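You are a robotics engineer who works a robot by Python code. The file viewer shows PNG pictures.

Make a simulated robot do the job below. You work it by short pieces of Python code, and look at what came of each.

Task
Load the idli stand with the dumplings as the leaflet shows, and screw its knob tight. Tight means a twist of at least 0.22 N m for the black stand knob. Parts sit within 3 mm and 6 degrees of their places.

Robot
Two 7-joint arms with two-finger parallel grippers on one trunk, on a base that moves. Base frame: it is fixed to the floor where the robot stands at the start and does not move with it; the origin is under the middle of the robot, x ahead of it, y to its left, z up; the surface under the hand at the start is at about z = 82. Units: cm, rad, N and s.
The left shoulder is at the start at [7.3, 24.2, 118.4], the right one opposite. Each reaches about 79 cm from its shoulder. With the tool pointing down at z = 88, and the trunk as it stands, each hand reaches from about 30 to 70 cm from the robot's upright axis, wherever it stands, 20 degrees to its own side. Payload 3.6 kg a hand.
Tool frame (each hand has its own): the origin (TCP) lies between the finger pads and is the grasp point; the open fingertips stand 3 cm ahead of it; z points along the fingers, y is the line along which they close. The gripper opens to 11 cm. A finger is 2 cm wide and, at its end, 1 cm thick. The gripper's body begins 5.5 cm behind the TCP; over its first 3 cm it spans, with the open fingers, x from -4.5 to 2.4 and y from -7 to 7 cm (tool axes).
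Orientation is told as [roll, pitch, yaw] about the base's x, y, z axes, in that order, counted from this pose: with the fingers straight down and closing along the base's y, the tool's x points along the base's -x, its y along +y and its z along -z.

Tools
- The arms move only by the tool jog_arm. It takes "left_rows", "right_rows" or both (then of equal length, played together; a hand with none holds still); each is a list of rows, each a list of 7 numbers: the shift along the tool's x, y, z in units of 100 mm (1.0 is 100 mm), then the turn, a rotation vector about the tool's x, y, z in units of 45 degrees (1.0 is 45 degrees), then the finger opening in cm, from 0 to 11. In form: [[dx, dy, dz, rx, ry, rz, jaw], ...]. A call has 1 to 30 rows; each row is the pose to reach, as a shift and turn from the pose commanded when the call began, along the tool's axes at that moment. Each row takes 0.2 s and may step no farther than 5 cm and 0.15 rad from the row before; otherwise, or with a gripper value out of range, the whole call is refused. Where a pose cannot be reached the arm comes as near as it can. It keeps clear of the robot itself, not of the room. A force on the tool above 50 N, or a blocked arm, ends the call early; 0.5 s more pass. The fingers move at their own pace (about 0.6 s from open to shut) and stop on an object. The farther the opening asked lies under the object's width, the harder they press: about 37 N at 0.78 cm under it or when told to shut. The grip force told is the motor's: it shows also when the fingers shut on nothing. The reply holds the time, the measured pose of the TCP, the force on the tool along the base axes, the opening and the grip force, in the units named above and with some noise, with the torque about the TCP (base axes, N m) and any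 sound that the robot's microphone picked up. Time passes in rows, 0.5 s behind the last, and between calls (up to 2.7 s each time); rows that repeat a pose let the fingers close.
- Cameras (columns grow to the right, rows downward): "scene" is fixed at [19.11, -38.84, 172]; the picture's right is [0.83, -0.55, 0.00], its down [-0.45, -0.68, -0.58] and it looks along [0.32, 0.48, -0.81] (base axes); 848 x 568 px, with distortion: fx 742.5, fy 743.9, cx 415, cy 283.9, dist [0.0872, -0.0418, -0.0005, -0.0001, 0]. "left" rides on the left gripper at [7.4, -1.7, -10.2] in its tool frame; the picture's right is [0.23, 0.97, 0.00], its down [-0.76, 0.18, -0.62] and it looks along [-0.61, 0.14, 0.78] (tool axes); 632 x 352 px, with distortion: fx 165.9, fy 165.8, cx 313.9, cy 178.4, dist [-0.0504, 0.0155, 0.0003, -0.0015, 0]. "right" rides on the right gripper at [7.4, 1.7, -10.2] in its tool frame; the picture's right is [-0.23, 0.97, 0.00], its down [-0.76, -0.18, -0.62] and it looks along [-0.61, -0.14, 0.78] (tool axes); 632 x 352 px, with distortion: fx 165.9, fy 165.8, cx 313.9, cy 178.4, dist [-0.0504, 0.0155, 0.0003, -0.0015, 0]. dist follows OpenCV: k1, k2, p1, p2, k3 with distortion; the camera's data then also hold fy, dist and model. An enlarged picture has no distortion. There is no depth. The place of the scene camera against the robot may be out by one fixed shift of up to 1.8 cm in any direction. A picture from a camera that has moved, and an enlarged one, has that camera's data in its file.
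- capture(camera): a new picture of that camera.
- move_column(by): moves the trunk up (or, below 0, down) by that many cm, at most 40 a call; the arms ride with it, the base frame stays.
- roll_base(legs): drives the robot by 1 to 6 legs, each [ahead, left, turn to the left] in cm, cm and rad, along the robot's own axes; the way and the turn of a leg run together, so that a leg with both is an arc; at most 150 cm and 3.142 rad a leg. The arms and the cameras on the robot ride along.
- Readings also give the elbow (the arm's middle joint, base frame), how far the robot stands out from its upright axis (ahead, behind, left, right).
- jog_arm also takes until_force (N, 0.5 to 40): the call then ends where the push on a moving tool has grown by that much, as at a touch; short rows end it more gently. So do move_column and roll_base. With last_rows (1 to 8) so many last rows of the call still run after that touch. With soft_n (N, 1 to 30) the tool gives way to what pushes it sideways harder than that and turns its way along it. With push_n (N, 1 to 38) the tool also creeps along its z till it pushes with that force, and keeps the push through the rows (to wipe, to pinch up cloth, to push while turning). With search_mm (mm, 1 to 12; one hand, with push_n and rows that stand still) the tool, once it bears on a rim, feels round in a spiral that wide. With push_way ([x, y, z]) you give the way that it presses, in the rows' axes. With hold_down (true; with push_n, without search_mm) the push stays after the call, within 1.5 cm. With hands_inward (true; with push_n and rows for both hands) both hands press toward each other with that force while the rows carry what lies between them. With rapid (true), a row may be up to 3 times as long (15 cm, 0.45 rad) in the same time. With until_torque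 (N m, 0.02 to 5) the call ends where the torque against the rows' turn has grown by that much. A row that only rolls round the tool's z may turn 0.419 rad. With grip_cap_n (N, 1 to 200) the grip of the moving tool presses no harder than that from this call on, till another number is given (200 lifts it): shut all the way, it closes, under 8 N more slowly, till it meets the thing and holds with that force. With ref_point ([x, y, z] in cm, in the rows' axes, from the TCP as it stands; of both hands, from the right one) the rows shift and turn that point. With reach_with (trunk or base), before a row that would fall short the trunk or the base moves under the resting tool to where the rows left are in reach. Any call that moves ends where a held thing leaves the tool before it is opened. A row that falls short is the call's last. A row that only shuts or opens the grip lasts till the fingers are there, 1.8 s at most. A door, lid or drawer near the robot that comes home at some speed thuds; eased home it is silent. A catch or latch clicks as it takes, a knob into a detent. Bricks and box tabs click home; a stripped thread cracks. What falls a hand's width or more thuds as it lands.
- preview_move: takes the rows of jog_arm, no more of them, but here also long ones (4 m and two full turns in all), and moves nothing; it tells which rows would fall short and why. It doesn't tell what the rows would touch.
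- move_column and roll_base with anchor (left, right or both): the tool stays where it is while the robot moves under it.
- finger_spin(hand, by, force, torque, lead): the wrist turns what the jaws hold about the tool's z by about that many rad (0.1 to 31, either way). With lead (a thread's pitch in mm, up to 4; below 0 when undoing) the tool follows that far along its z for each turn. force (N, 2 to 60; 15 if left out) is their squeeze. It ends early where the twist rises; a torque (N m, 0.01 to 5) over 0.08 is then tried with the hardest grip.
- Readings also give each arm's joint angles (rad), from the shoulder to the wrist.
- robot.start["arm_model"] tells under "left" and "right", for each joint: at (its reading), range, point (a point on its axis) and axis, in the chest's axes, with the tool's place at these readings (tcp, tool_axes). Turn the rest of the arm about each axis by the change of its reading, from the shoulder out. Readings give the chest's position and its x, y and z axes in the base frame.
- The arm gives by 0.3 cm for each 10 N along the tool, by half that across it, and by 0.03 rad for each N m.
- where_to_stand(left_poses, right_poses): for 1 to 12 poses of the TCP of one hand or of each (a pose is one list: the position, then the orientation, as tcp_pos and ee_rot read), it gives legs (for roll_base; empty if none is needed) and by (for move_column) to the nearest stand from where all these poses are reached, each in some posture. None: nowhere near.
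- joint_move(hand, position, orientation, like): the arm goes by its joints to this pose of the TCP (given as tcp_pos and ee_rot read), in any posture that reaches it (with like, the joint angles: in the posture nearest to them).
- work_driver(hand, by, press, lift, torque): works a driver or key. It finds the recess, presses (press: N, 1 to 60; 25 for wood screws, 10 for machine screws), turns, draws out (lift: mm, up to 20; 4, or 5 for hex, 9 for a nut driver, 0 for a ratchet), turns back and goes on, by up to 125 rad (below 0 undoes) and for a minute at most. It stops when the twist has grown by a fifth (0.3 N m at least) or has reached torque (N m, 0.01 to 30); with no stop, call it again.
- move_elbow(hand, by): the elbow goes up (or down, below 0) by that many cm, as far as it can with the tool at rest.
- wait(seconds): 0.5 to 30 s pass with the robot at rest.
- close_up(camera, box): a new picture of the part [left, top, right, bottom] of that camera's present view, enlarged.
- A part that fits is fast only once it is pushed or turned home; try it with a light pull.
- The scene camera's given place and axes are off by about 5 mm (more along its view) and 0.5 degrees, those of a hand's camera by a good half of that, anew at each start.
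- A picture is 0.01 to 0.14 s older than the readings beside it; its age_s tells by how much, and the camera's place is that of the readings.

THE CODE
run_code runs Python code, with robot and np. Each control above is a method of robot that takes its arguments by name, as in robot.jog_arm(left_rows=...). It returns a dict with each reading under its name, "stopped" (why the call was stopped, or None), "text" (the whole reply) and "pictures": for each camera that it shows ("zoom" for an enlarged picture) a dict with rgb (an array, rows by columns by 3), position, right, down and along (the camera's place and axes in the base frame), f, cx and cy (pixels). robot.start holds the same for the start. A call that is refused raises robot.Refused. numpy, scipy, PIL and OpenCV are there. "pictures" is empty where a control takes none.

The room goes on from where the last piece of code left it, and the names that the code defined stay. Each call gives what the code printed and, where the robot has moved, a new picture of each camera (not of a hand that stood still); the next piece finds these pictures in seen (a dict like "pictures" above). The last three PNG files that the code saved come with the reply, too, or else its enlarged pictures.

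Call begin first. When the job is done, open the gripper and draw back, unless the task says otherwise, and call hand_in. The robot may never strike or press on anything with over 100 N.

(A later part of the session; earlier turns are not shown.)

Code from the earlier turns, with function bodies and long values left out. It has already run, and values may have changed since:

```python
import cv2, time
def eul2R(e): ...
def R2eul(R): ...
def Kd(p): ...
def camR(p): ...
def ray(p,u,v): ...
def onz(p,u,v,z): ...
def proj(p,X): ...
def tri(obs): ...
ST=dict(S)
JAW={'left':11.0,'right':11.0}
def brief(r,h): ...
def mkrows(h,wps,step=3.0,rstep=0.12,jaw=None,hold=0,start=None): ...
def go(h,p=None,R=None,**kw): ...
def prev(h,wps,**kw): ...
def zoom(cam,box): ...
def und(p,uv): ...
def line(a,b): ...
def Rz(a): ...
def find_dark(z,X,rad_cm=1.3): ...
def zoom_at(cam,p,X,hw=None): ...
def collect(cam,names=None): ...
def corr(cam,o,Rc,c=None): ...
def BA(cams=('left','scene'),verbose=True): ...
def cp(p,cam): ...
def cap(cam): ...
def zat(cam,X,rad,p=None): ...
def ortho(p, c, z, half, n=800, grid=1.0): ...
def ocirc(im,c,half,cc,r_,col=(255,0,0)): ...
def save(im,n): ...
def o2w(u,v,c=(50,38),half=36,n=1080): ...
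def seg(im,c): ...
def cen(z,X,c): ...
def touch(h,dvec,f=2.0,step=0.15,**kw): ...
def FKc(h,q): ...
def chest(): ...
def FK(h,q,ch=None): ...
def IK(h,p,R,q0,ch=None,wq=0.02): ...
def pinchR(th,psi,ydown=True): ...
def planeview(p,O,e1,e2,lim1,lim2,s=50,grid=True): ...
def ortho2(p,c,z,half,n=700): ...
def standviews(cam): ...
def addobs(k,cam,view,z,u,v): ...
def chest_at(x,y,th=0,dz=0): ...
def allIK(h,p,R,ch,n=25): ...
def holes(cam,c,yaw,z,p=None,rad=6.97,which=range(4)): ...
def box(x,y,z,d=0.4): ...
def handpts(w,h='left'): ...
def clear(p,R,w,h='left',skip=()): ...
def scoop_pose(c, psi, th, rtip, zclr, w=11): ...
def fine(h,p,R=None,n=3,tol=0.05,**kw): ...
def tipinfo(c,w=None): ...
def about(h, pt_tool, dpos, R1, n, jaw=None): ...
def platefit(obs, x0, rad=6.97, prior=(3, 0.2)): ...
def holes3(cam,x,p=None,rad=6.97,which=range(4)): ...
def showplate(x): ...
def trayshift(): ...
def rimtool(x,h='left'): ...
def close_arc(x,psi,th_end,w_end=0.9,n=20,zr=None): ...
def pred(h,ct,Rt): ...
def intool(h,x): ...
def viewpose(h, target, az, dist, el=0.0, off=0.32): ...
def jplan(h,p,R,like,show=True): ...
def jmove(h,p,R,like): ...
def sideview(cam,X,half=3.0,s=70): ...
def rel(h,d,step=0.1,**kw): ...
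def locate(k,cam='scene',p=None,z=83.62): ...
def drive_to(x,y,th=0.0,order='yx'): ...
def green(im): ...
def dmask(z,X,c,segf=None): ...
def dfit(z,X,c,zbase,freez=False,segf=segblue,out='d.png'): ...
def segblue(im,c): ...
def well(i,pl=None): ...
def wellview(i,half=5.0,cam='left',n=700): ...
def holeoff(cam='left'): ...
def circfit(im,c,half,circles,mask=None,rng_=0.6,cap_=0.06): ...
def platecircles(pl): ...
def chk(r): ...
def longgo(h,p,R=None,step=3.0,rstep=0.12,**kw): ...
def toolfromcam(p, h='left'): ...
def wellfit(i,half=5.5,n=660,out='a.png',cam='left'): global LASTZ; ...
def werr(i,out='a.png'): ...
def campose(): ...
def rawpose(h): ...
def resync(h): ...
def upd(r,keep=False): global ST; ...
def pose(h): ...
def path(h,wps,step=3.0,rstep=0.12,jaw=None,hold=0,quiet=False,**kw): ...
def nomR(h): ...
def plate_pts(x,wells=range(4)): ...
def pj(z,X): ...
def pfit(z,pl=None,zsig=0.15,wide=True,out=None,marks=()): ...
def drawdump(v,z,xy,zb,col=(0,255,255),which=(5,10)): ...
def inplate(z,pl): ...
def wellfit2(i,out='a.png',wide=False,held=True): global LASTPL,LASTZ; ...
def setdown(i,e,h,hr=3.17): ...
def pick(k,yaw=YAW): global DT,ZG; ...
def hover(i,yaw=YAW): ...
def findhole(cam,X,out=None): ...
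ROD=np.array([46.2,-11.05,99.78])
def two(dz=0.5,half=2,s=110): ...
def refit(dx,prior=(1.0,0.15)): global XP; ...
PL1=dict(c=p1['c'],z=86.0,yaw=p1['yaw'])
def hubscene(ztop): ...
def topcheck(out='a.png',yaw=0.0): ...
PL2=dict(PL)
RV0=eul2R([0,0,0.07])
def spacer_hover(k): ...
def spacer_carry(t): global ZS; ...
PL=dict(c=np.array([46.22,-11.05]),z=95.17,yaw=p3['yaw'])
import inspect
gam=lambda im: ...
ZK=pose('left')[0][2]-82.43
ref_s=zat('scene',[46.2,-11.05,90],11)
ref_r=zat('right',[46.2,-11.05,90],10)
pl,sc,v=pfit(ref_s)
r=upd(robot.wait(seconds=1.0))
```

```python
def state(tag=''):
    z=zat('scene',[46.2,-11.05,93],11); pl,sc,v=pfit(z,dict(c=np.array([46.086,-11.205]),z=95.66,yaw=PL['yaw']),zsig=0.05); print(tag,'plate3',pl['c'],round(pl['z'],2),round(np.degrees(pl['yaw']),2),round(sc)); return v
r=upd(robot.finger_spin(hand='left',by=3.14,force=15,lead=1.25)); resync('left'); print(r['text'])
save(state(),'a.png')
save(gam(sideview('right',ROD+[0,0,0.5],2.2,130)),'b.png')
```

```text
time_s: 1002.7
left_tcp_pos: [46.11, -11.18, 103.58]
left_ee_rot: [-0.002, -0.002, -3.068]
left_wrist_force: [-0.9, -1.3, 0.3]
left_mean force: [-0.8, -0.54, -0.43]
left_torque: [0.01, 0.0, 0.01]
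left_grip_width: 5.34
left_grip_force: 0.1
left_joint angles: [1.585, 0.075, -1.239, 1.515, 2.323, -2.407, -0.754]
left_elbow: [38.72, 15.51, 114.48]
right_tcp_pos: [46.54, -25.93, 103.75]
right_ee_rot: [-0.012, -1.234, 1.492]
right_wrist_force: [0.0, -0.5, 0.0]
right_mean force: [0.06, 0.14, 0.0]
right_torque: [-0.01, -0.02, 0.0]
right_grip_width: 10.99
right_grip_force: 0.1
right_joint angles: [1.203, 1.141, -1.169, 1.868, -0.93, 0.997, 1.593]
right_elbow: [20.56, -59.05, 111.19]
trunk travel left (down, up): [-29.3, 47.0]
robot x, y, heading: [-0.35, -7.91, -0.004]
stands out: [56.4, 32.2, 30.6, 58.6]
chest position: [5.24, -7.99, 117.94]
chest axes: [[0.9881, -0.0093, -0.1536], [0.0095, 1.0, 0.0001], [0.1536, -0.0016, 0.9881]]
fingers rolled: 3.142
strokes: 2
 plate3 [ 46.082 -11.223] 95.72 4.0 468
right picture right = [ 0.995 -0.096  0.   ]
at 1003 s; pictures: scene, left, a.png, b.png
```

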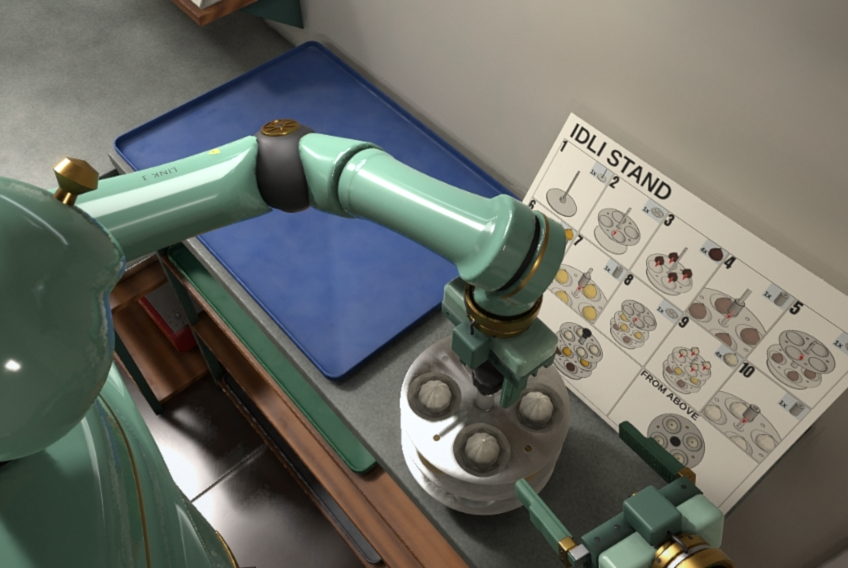

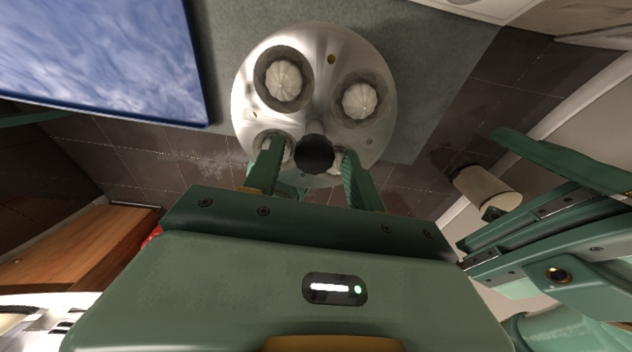

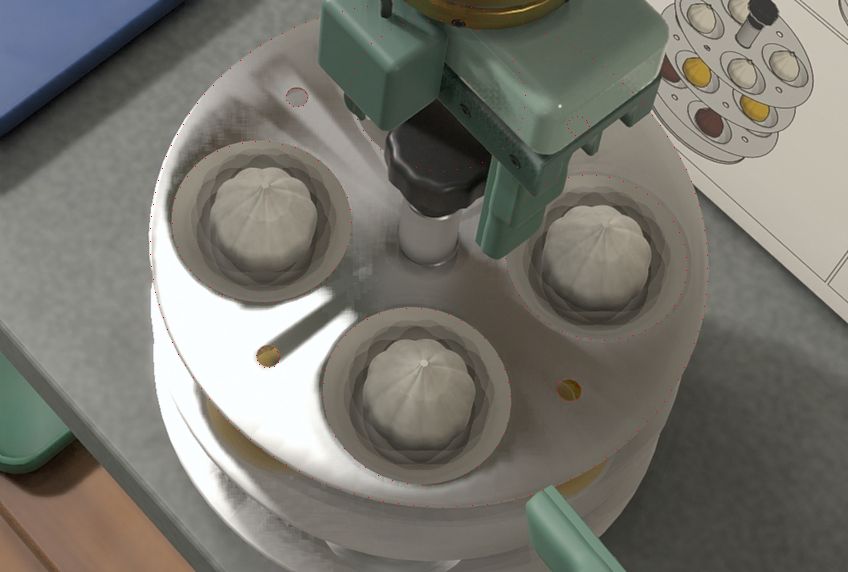

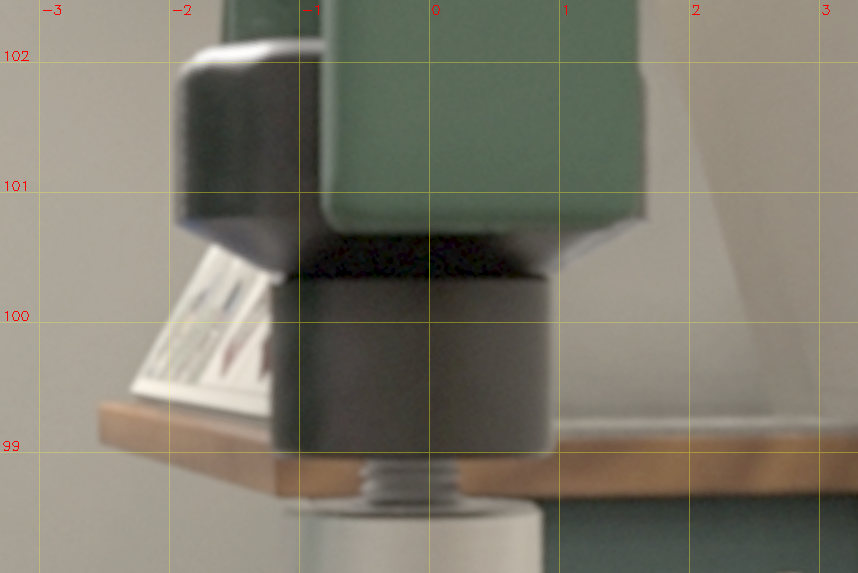

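```python
r=upd(robot.finger_spin(hand='left',by=12.57,force=15,lead=1.25)); resync('left'); brief(r,'left'); print(r['left_joint angles'],r['left_elbow'])
save(state(),'a.png')
save(gam(sideview('right',ROD+[0,0,0.5],2.2,130)),'b.png')
```

```text
t 1051.3 left pos [46.24, -11.14, 103.34] rot [-0.005, 0.0, -3.081] F [0.5, 0.3, 0.1] T [-0.01, -0.01, 0.01] w 5.33 gf 0.0 stop None
   >> ['fingers rolled: 12.566', 'strokes: 6']
[1.847, 0.12, -1.576, 1.515, 2.321, -1.941, -1.047] [38.37, 16.91, 121.62]
 plate3 [ 46.231 -11.058] 95.7 1.56 479
right picture right = [ 0.995 -0.096  0.   ]
at 1051 s; pictures: scene, a.png, b.png
```

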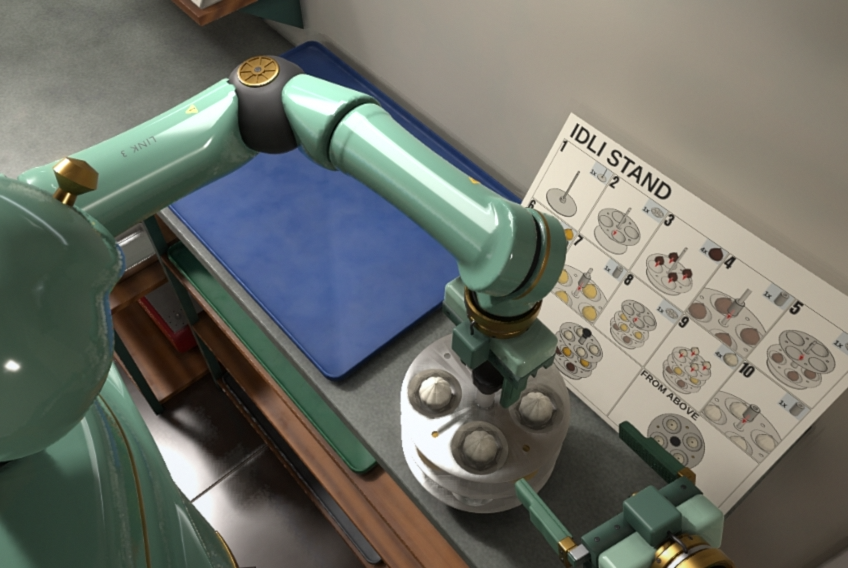

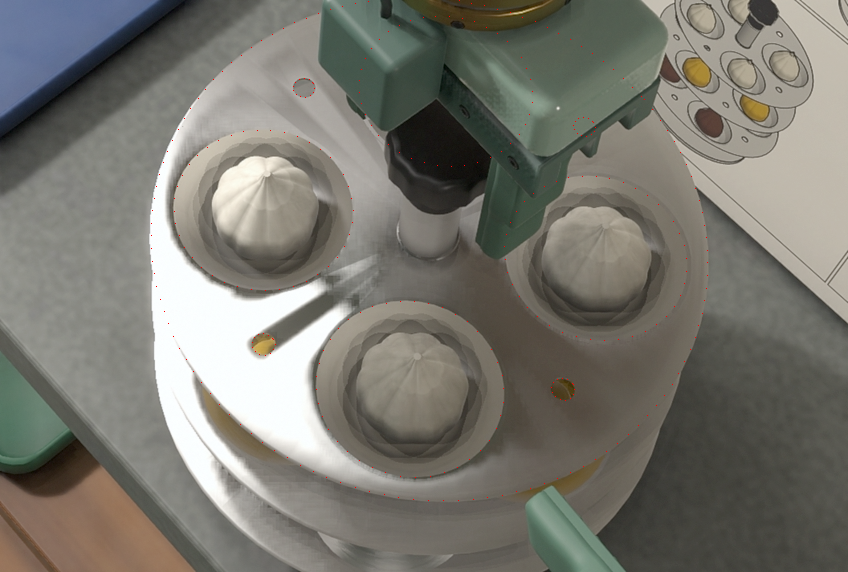

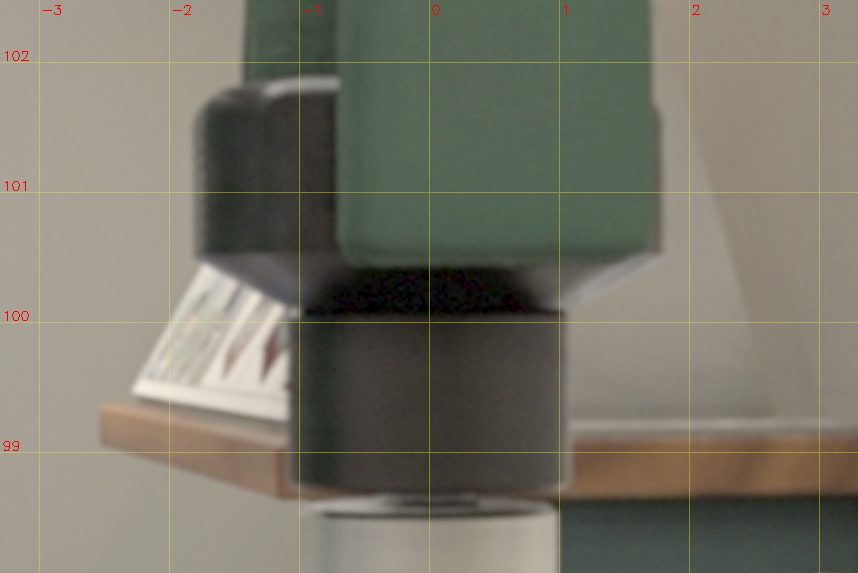

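```python
now_r=zat('right',[46.2,-11.05,90],10)
def sv2(z,c=(46.2,-11.05)):
    X=np.array([c[0],c[1],0.]); d_=X-z['position']; d_[2]=0; d_/=np.linalg.norm(d_); e1=np.array([d_[1],-d_[0],0])
    return gam(planeview(z,X,e1,np.array([0,0,1.]),(-12,12),(76,100),s=30))
save(np.hstack([sv2(ref_r),sv2(now_r)]),'a.png')
save(np.vstack([gam(ref_r['rgb']),gam(now_r['rgb'])]),'b.png')
print(PL1,PL2)
```

```text
{'c': array([ 46.235, -11.022]), 'z': 86.0, 'yaw': np.float64(0.06940775708245997)} {'c': array([ 46.2 , -11.05]), 'z': 90.57, 'yaw': np.float64(-0.7206563897643544)}
at 1051 s; pictures: a.png, b.png
```

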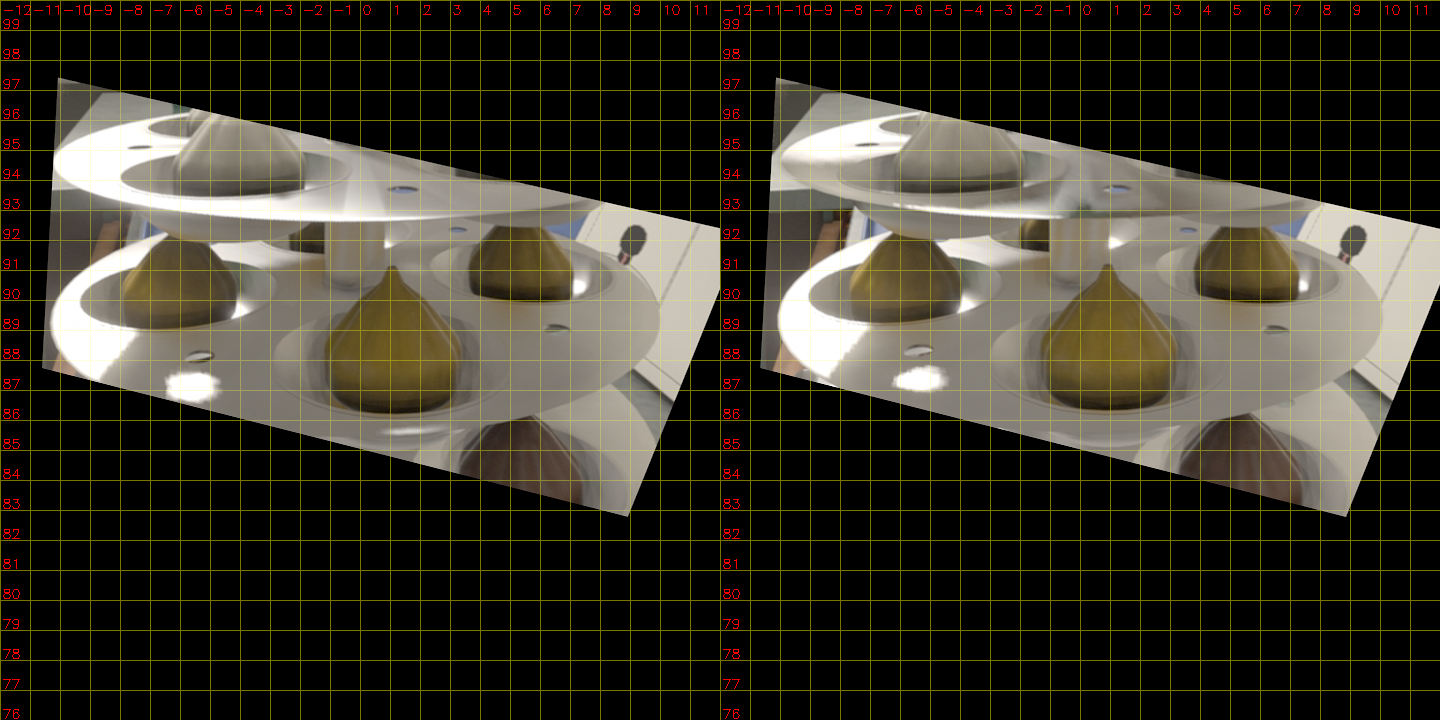

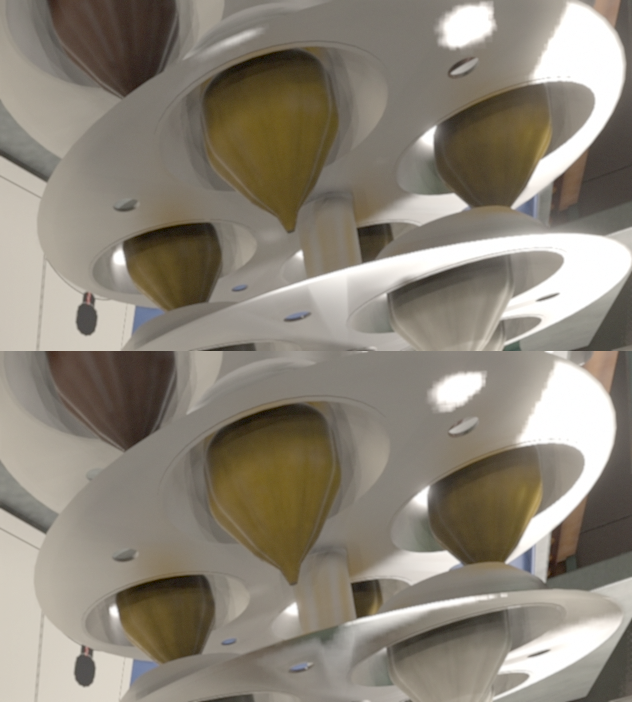

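```python
def rig(A,B):
    A=np.array(A)[:,:2];B=np.array(B)[:,:2];a=A-A.mean(0);b=B-B.mean(0)
    th=np.arctan2((a[:,0]*b[:,1]-a[:,1]*b[:,0]).sum(),(a*b).sum()); return np.degrees(th),B.mean(0)+Rz(th)[:2,:2]@(ROD[:2]-A.mean(0))-ROD[:2]
A=[onz(ref_r,u,v,90.6) for u,v in [(463,67),(124,204),(239,287)]]; B=[onz(now_r,u,v,90.6) for u,v in [(461,76),(125,203),(229,290)]]
print(np.array(A),np.array(B),rig(A,B))
A=[onz(ref_r,u,v,95.3) for u,v in [(297,316),(547,296)]]; B=[onz(now_r,u,v,95.3) for u,v in [(302,315),(540,301)]]
print(np.array(A),np.array(B),rig(A,B))
now_s=zat('scene',[46.2,-11.05,90],11)
ims=[]
for z in (ref_s,now_s):
    ims.append(ortho(z,[46.086,-11.205],86.4,11,n=700))
save(np.hstack(ims),'a.png')
zz=zat('scene',[41,-16,85],6); save(zz['rgb'],'b.png')
```

```text
[[ 41.425 -16.149  90.6  ]
 [ 51.452 -15.451  90.6  ]
 [ 50.722  -5.559  90.6  ]] [[ 41.414 -15.785  90.6  ]
 [ 51.342 -15.495  90.6  ]
 [ 51.105  -5.56   90.6  ]] (np.float64(-2.3845760392385986), array([0.145, 0.174]))
[[ 46.61  -17.822  95.3  ]
 [ 39.099 -11.562  95.3  ]] [[ 46.424 -17.8    95.3  ]
 [ 39.19  -11.075  95.3  ]] (np.float64(-3.1023904667433), array([0.145, 0.069]))
at 1051 s; pictures: a.png, b.png
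```

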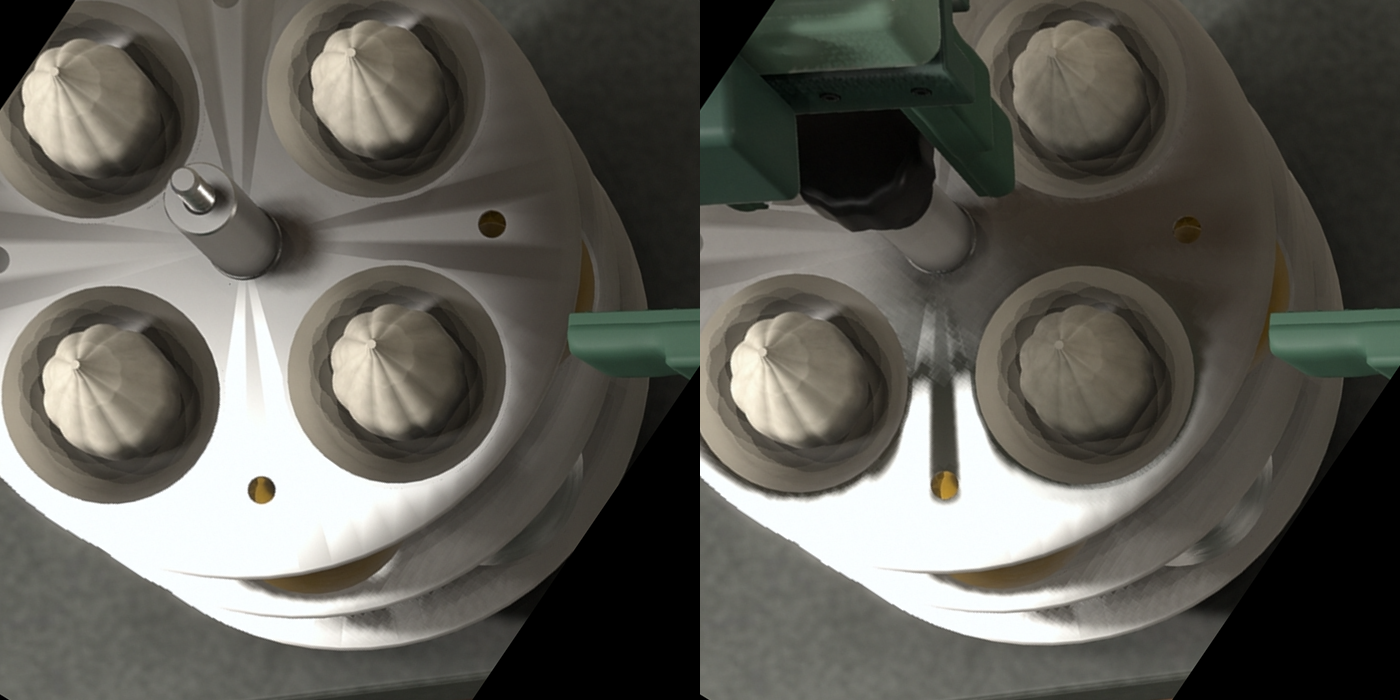

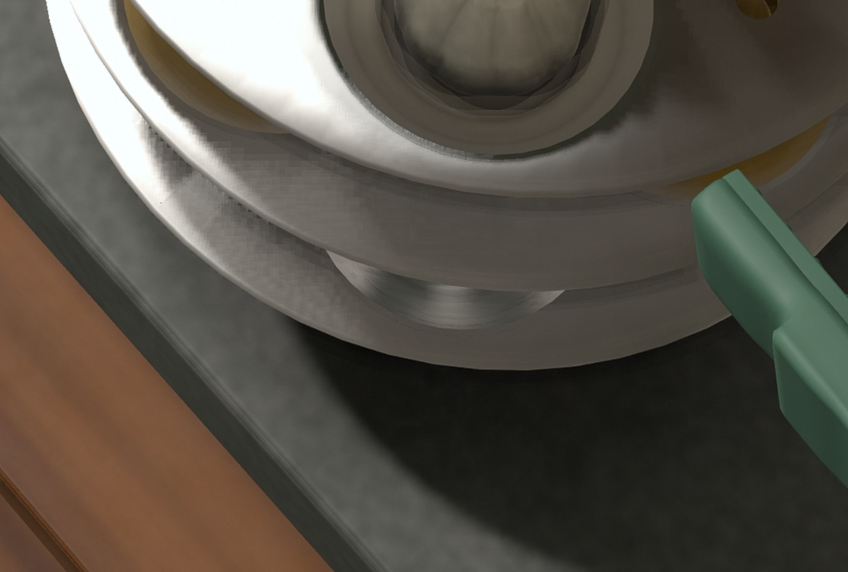

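```python
def twist(ang,n,jaw,dz=0,hold=0,quiet=False,**kw):
    rows=[[0,0,dz/10*k/n,0,0,ang*k/n/(np.pi/4),jaw] for k in range(1,n+1)]; rows+= [rows[-1]]*hold
    r=upd(robot.jog_arm(left_rows=rows,**kw)); resync('left'); JAW['left']=jaw
    if not quiet: brief(r,'left')
    return r
def knobview():
    z=zat('left',[46.3,-11.0,101.5],3.0); pc,Rt=toolfromcam(z)
    yaw=R2eul(Rt)[2]; ax=pc+Rt[:,2]*1.7
    # ortho in the tool's frame
    g=(np.arange(480)-239.5)*6/480
    X=(ax[None,None,:]+g[:,None,None]*Rt[:,0]-g[None,:,None]*Rt[:,1]).reshape(-1,3)
    uv=pj(z,X).reshape(480,480,2).astype(np.float32); im=np.ascontiguousarray(gam(cv2.remap(z['rgb'],uv[...,0],uv[...,1],cv2.INTER_CUBIC)))
    cv2.circle(im,(240,240),int(1.8*80),(255,0,0),1); cv2.line(im,(240,0),(240,480),(255,0,0),1); cv2.line(im,(0,240),(480,240),(255,0,0),1)
    print('yaw',round(yaw,3),'pc',pc); return im
JAW['left']=5.4
ims=[knobview()]
twist(-np.pi/2,8,5.4,hold=2); ims.append(knobview())
twist(-np.pi/2,8,5.4,hold=2); ims.append(knobview())
save(np.hstack(ims),'a.png')
```

```text
yaw -3.081 pc [ 46.219 -10.96  103.285]
t 1053.6 left pos [46.16, -10.95, 103.23] rot [0.001, 0.001, -1.505] F [-0.3, -0.2, 0.9] T [-0.02, -0.01, 0.01] w 5.33 gf 0.0 stop None
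   >> ["left joints allow a turn about the tool's z of: [4.014, -3.142]"]
yaw -1.507 pc [ 46.304 -11.023 103.225]
t 1056.0 left pos [46.19, -10.95, 103.26] rot [0.003, 0.001, 0.062] F [-0.5, 0.1, 0.0] T [0.0, 0.0, 0.01] w 5.33 gf 0.0 stop None
   >> ["left joints allow a turn about the tool's z of: [5.585, -1.571]"]
yaw 0.065 pc [ 46.492 -11.009 103.34 ]
at 1056 s; pictures: scene, left, a.png
```

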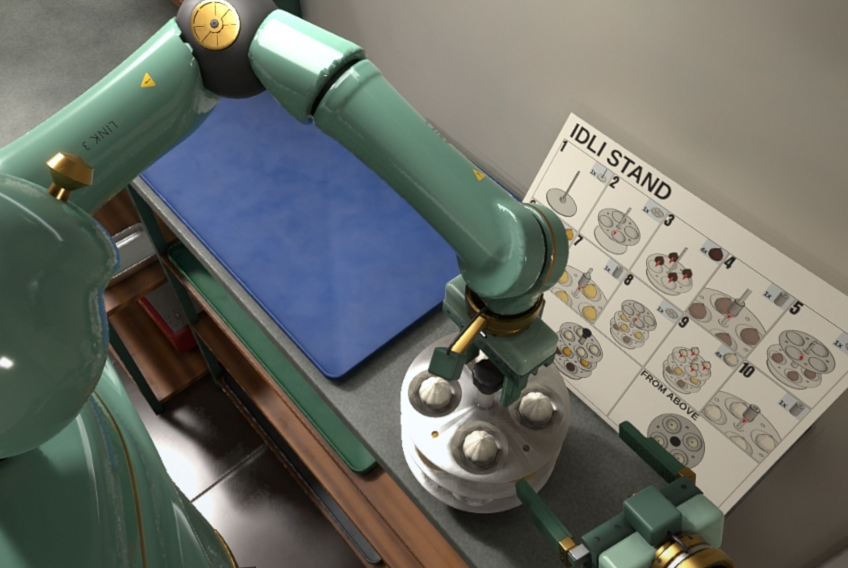

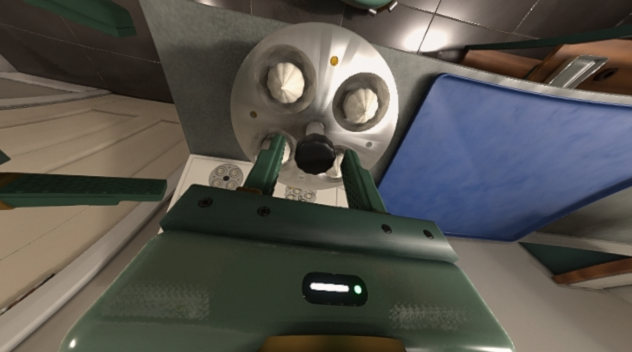

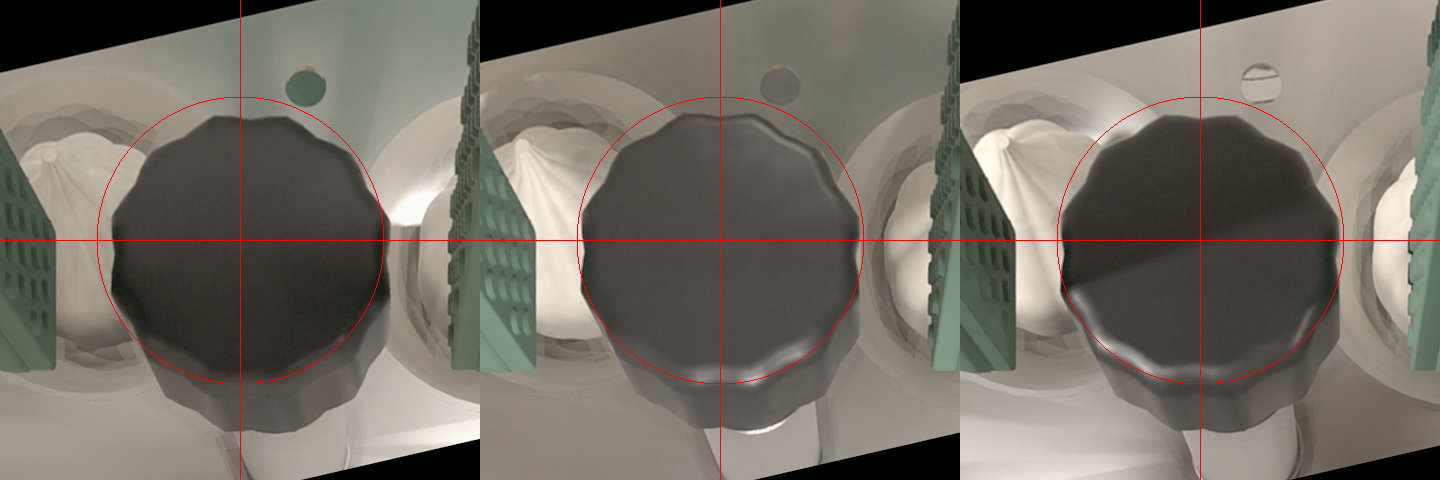

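```python
print(ST['left_joint angles'],ST['left_elbow'])
r=rel('left',[0.02,0.02,-0.7],step=0.2,hold=1,until_force=4)
r=go('left',None,None,jaw=0,hold=7,grip_cap_n=25)
r=twist(0,6,0,push_n=12)
r=twist(4.18879,28,0,push_n=12,until_torque=0.1,hold=2)
print(r['text'])
save(state(),'a.png')
save(gam(sideview('right',ROD+[0,0,-0.5],1.6,170)),'b.png')
```

```text
[2.213, 0.024, -2.063, 1.506, 2.541, -1.407, 1.717] [35.26, 14.15, 131.68]
t 1057.3 left pos [46.17, -11.02, 102.51] rot [0.002, 0.002, 0.062] F [0.0, -0.9, -0.7] T [-0.02, -0.02, -0.02] w 5.33 gf 0.0 stop None
   >> ["left joints allow a turn about the tool's z of: [5.585, -1.571]"]
t 1059.9 left pos [46.14, -11.0, 102.47] rot [0.002, 0.002, 0.062] F [-0.9, 2.7, -0.2] T [-0.02, -0.02, -0.01] w 3.42 gf 21.7 stop None
   >> ["left joints allow a turn about the tool's z of: [5.585, -1.571]"]
t 1061.3 left pos [46.14, -11.0, 102.47] rot [0.002, 0.0, 0.062] F [-1.4, 1.4, 8.7] T [0.1, -0.01, -0.01] w 3.42 gf 21.4 stop None
   >> ["left joints allow a turn about the tool's z of: [5.585, -1.571]"]
t 1067.5 left pos [46.28, -10.98, 102.57] rot [0.001, 0.005, 2.162] F [1.4, -1.7, 10.2] T [0.09, 0.05, 0.0] w 3.42 gf 21.4 stop None
   >> ["left joints allow a turn about the tool's z of: [1.396, -5.76]"]
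time_s: 1067.5
left_tcp_pos: [46.28, -10.98, 102.57]
left_ee_rot: [0.001, 0.005, 2.162]
left_wrist_force: [1.4, -1.7, 10.2]
left_mean force: [2.2, 0.84, 12.14]
left_torque: [0.09, 0.05, 0.0]
left_grip_width: 3.42
left_grip_force: 21.4
left_joint angles: [1.564, 0.091, -1.269, 1.518, 2.251, -2.328, -1.873]
left_elbow: [38.49, 16.21, 114.19]
right_tcp_pos: [46.37, -25.85, 103.73]
right_ee_rot: [-0.012, -1.234, 1.494]
right_wrist_force: [-0.3, 0.6, -0.9]
right_mean force: [0.12, -0.2, 0.21]
right_torque: [-0.03, -0.03, 0.02]
right_grip_width: 10.99
right_grip_force: 0.0
right_joint angles: [1.194, 1.136, -1.173, 1.859, -0.929, 0.995, 1.581]
right_elbow: [20.62, -59.54, 111.28]
left joints allow a turn about the tool's z of: [1.396, -5.76]
trunk travel left (down, up): [-29.8, 46.5]
robot x, y, heading: [-0.35, -7.91, -0.004]
stands out: [54.7, 32.2, 30.6, 58.5]
chest position: [5.14, -7.83, 118.56]
chest axes: [[0.9888, -0.0094, -0.1493], [0.0095, 1.0, 0.0001], [0.1493, -0.0015, 0.9888]]
 plate3 [ 46.202 -11.095] 95.74 1.61 544
right picture right = [ 0.995 -0.097  0.   ]
at 1068 s; pictures: scene, left, a.png, b.png
```

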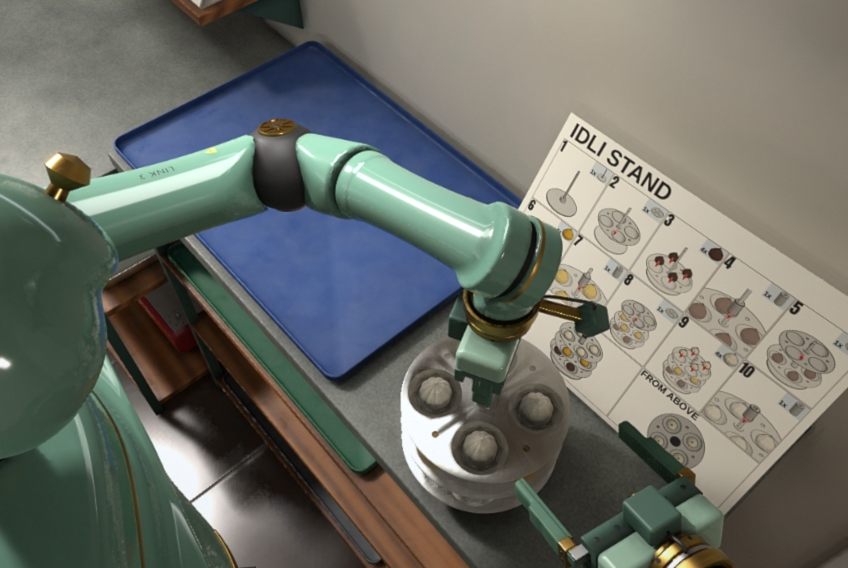

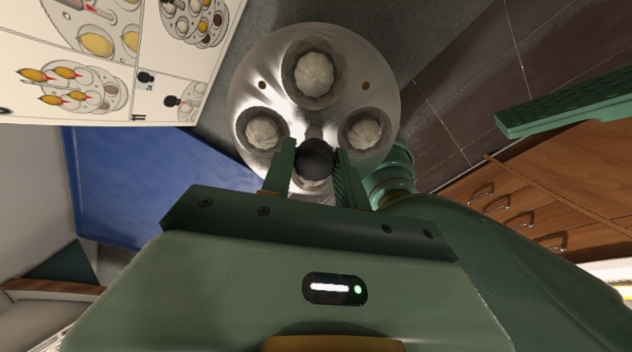

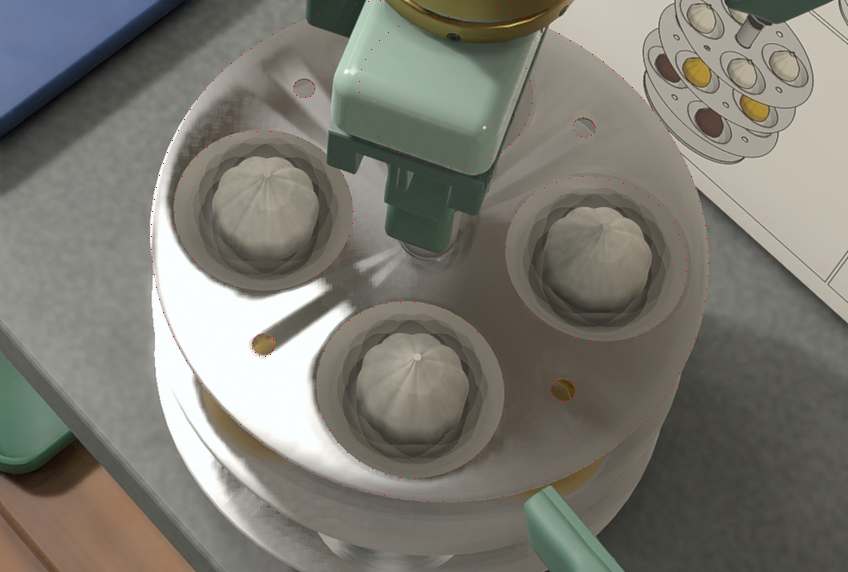

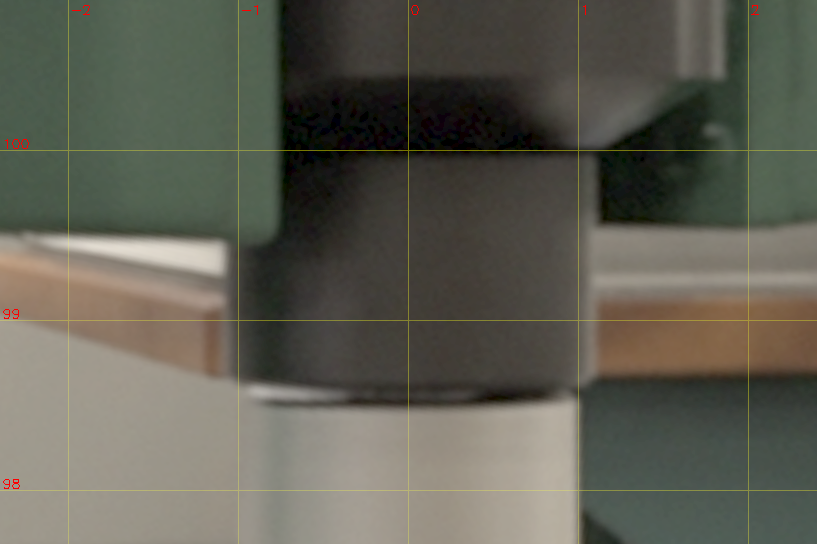

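```python
r=upd(robot.wait(seconds=0.8)); brief(r,'left')
fz=r['left_mean force'][2]
if fz>3: r=twist(0,3,0,dz=-0.03*fz,hold=2)
r=twist(0,4,5.4)
r=twist(-5.236,22,5.4,hold=2)
print(ST['left_joint angles'],ST['left_elbow'])
save(knobview(),'a.png')
```

```text
t 1068.3 left pos [46.28, -10.97, 102.57] rot [-0.001, 0.006, 2.16] F [2.3, -1.7, 10.2] T [-0.01, 0.04, 0.03] w 3.42 gf 21.2 stop None
t 1069.4 left pos [46.27, -10.97, 102.57] rot [-0.001, 0.006, 2.16] F [4.9, -0.2, 6.7] T [-0.05, 0.03, 0.04] w 3.42 gf 21.6 stop None
   >> ["left joints allow a turn about the tool's z of: [1.396, -5.76]"]
t 1071.5 left pos [46.34, -11.02, 102.52] rot [0.0, 0.007, 2.163] F [-0.4, 0.5, 0.6] T [-0.03, -0.01, 0.01] w 5.44 gf 0.0 stop None
   >> ["left joints allow a turn about the tool's z of: [1.396, -5.76]"]
t 1076.4 left pos [46.28, -10.95, 102.3] rot [0.002, -0.002, 1.113] F [0.7, 0.1, -0.2] T [-0.01, -0.01, 0.04] w 5.44 gf 0.0 stop None
   >> ["left joints allow a turn about the tool's z of: [6.283, -0.524]"]
[2.269, -0.023, -2.166, 1.513, 2.597, -1.293, 2.681] [34.74, 12.91, 133.08]
yaw 1.113 pc [ 46.373 -10.955 102.214]
at 1076 s; pictures: scene, left, a.png
```

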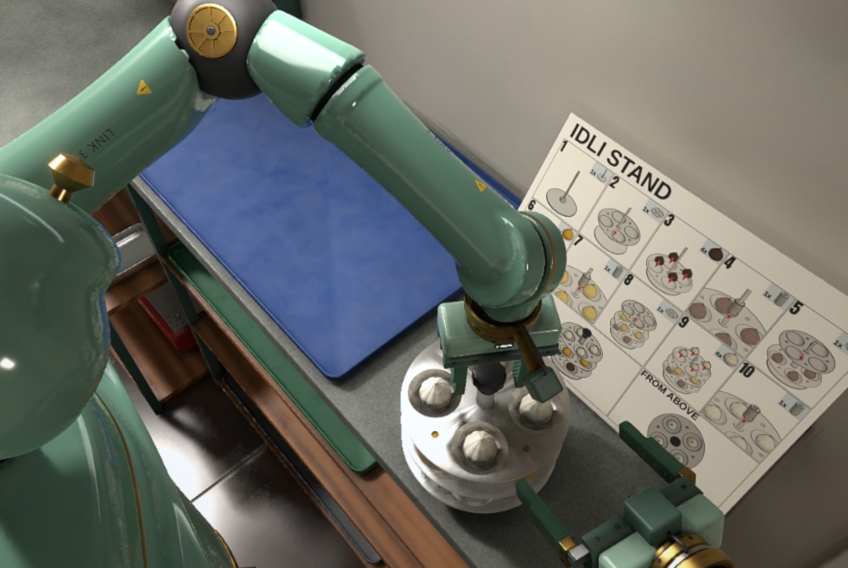

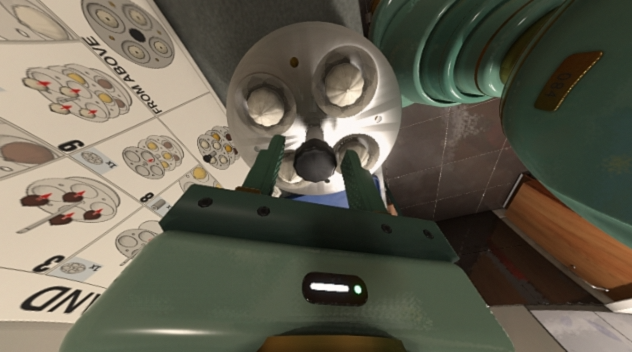

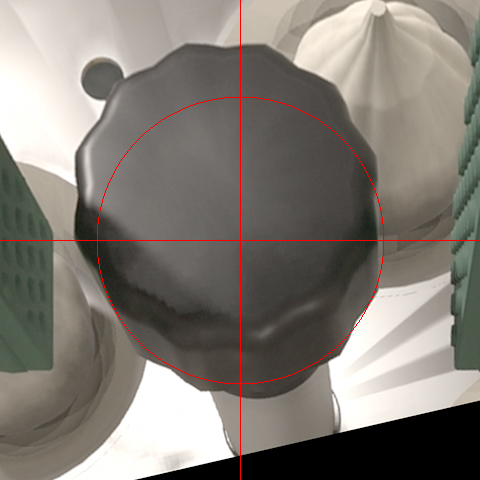

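```python
src=inspect.getsource(knobview).replace('def knobview():','def knobview(dep=0.78):').replace('Rt[:,2]*1.7','Rt[:,2]*dep'); exec(src)
save(knobview(),'a.png'); save(gam(sideview('right',ROD+[0,0,0.5],2.4,130)),'b.png')
```

```text
yaw 1.113 pc [ 46.373 -10.955 102.214]
right picture right = [ 0.995 -0.096  0.   ]
at 1076 s; pictures: a.png, b.png
```

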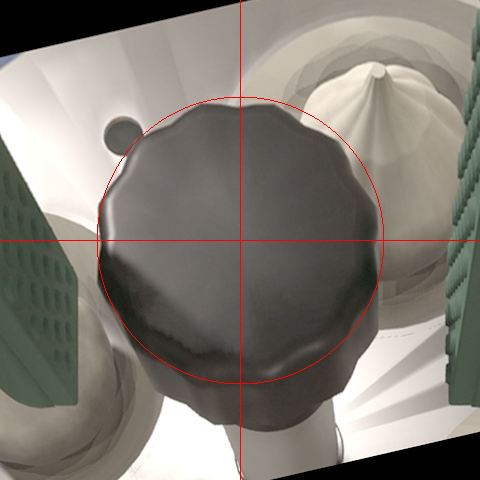

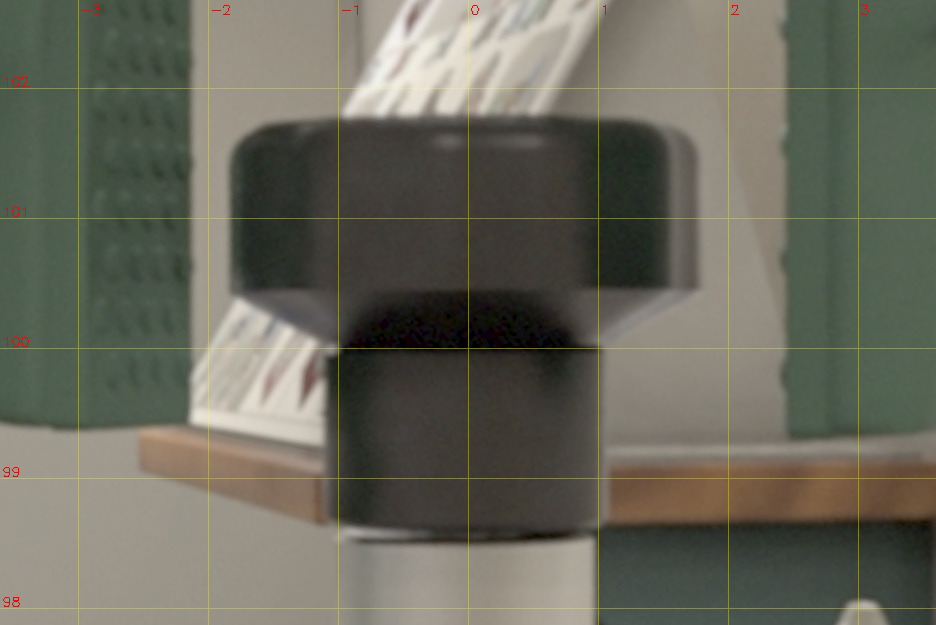

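```python
r=rel('left',[-0.06,0.07,0.1],step=0.1,hold=1,until_force=4)
r=go('left',None,None,jaw=0,hold=7,grip_cap_n=25)
r=twist(0,6,0,push_n=15)
y0=r['left_ee_rot'][2]
r=twist(3.3,28,0,push_n=15,until_torque=0.1,hold=2)
save(state(),'a.png')
save(gam(sideview('right',ROD+[0,0,-0.5],1.6,170)),'b.png')
```

```text
t 1077.2 left pos [46.19, -11.02, 102.44] rot [0.004, -0.002, 1.11] F [-1.5, 0.4, 0.4] T [0.01, 0.0, 0.03] w 5.44 gf 0.0 stop None
   >> ["left joints allow a turn about the tool's z of: [6.283, -0.524]"]
t 1079.8 left pos [46.23, -10.96, 102.49] rot [0.003, -0.003, 1.113] F [4.3, -1.8, 0.7] T [0.03, 0.03, -0.05] w 3.44 gf 22.3 stop None
   >> ["left joints allow a turn about the tool's z of: [6.283, -0.524]"]
t 1081.2 left pos [46.23, -10.97, 102.47] rot [0.001, -0.001, 1.11] F [4.5, -0.2, 15.3] T [0.08, 0.07, 0.0] w 3.44 gf 21.9 stop None
   >> ["left joints allow a turn about the tool's z of: [6.283, -0.524]"]
t 1089.4 left pos [46.31, -10.91, 102.3] rot [0.005, 0.007, -2.187] F [4.6, 2.2, 14.8] T [-0.03, -0.14, 0.03] w 3.44 gf 21.8 stop None
   >> ["left joints allow a turn about the tool's z of: [3.316, -3.84]"]
 plate3 [ 46.185 -11.071] 95.69 0.47 473
right picture right = [ 0.995 -0.097  0.   ]
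at 1089 s; pictures: scene, left, a.png, b.png
```

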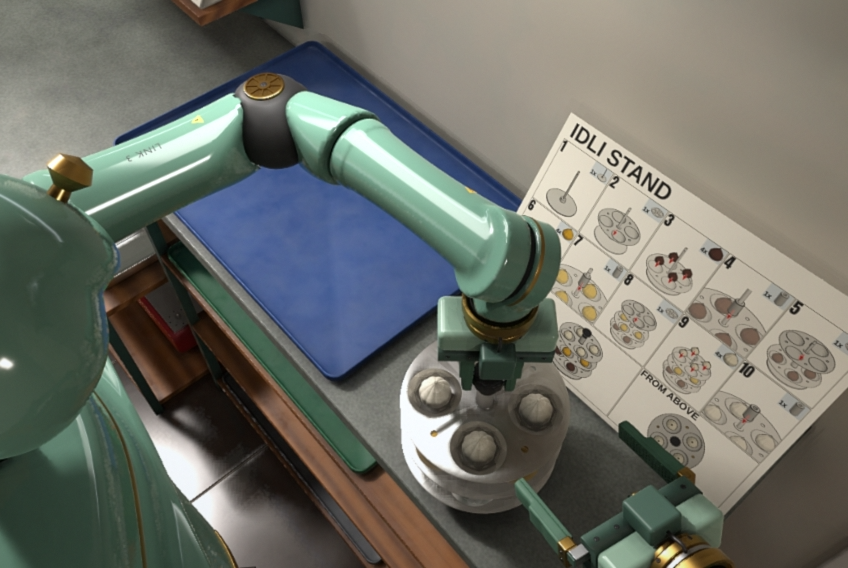

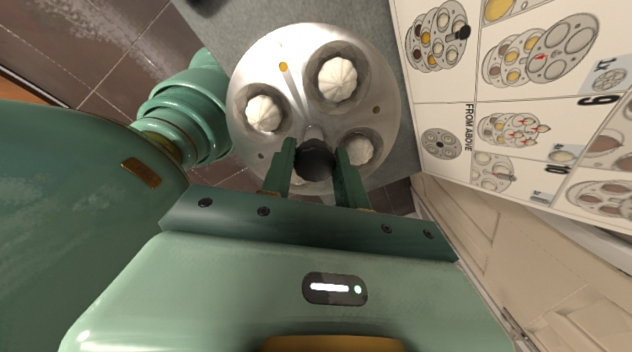

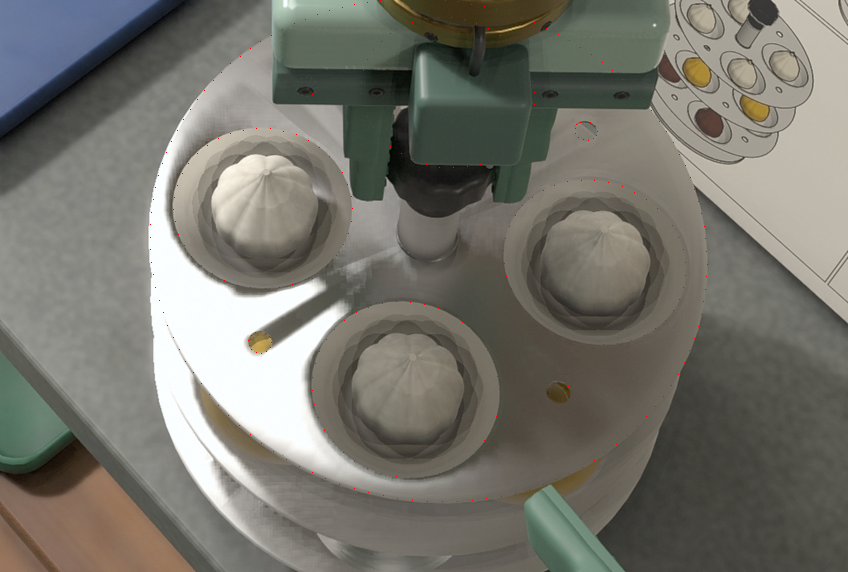

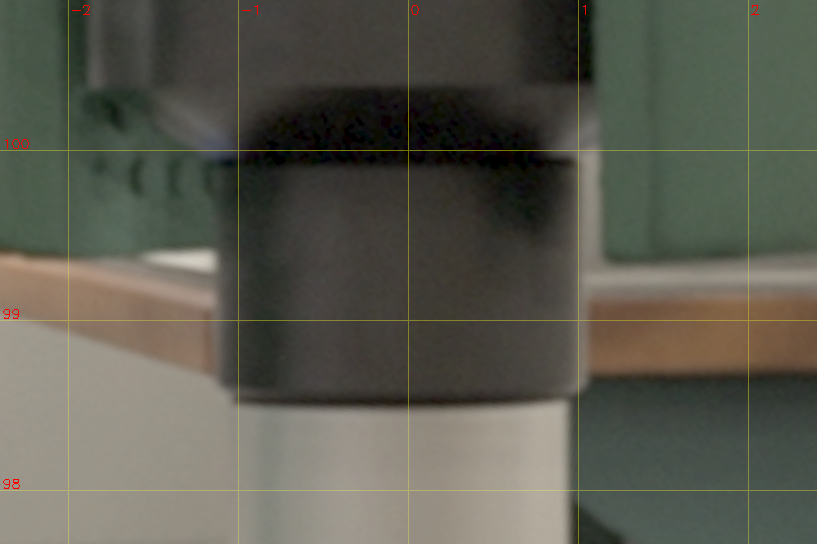

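```python
def meanFT(n=3):
    F=[];T=[]
    for i in range(n):
        r=upd(robot.wait(seconds=0.5)); F.append(r['left_mean force']); T.append(r['left_torque'])
    F=np.mean(F,0);T=np.array(T); print('F',F.round(2),'T',T.mean(0).round(3),'Tz each',T[:,2],'yaw',r['left_ee_rot'][2]); return F,T.mean(0)
def nullF(fz=None,gain=0.015):
    F,T=meanFT(2); d=np.array([F[0]*gain,F[1]*gain,0]); R=rawpose('left')[1]
    if fz is not None: d[2]=(F[2]-fz)*0.03
    dt=R.T@d; rows=[[*(dt/10*k/2),0,0,0,0] for k in (1,2)]; rows+=[rows[-1]]*2
    upd(robot.jog_arm(left_rows=rows)); resync('left'); return meanFT(2)
nullF()
now_r2=zat('right',[46.2,-11.05,90],10)
save(np.vstack([gam(now_r['rgb']),gam(now_r2['rgb'])]),'b.png')
```

```text
F [ 4.76  2.01 14.54] T [-0.01 -0.14  0.05] Tz each [0.05 0.05] yaw -2.187
F [ 1.38  1.98 17.12] T [-0.03  -0.115  0.02 ] Tz each [0.03 0.01] yaw -2.188
at 1092 s; pictures: scene, b.png
```

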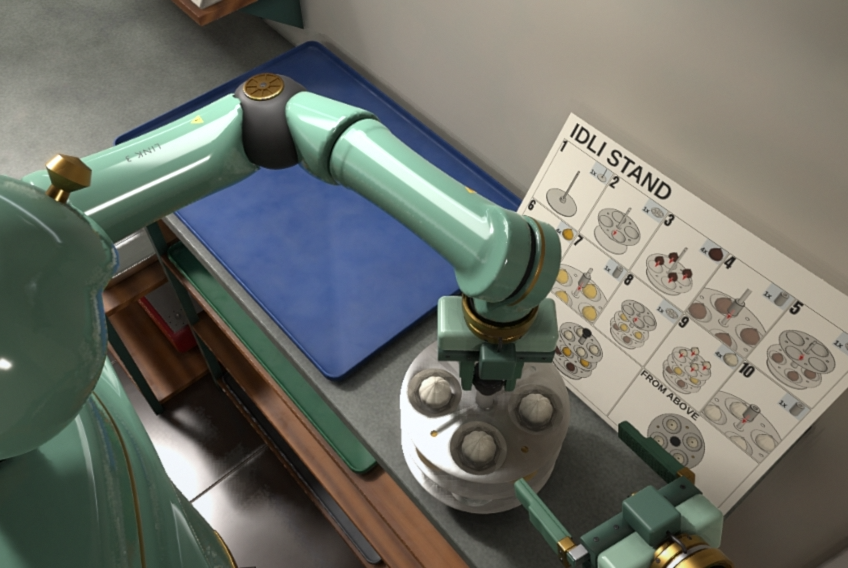

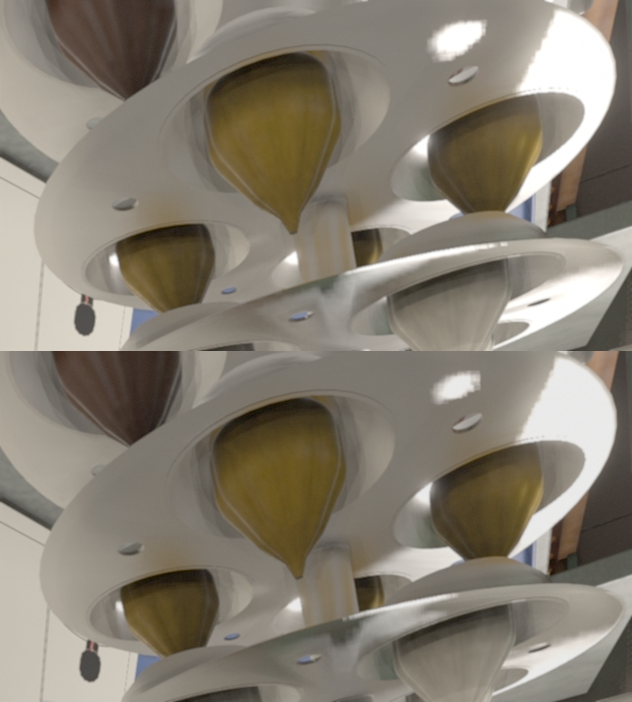

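```python
A2=[onz(ref_r,u,v,90.6) for u,v in [(463,67),(124,204),(239,287)]]; B=[onz(now_r2,u,v,90.6) for u,v in [(466,71),(131,198),(232,285)]]
print(rig(A2,B))
ims=[]
for z in (ref_r,now_r,now_r2):
    im=gam(ortho(z,[50.5,-14.5],87.0,4,n=440)); ims.append(im)
save(np.hstack(ims),'a.png')
now_s2=zat('scene',[46.2,-11.05,90],11)
ims=[]
for z in (ref_s,now_s,now_s2):
    im=gam(ortho(z,[41.5,-16],86.4,4.5,n=440)); ims.append(im)
save(np.hstack(ims),'b.png')
```

```text
(np.float64(-2.7449560338014503), array([0.089, 0.207]))
at 1092 s; pictures: a.png, b.png
```

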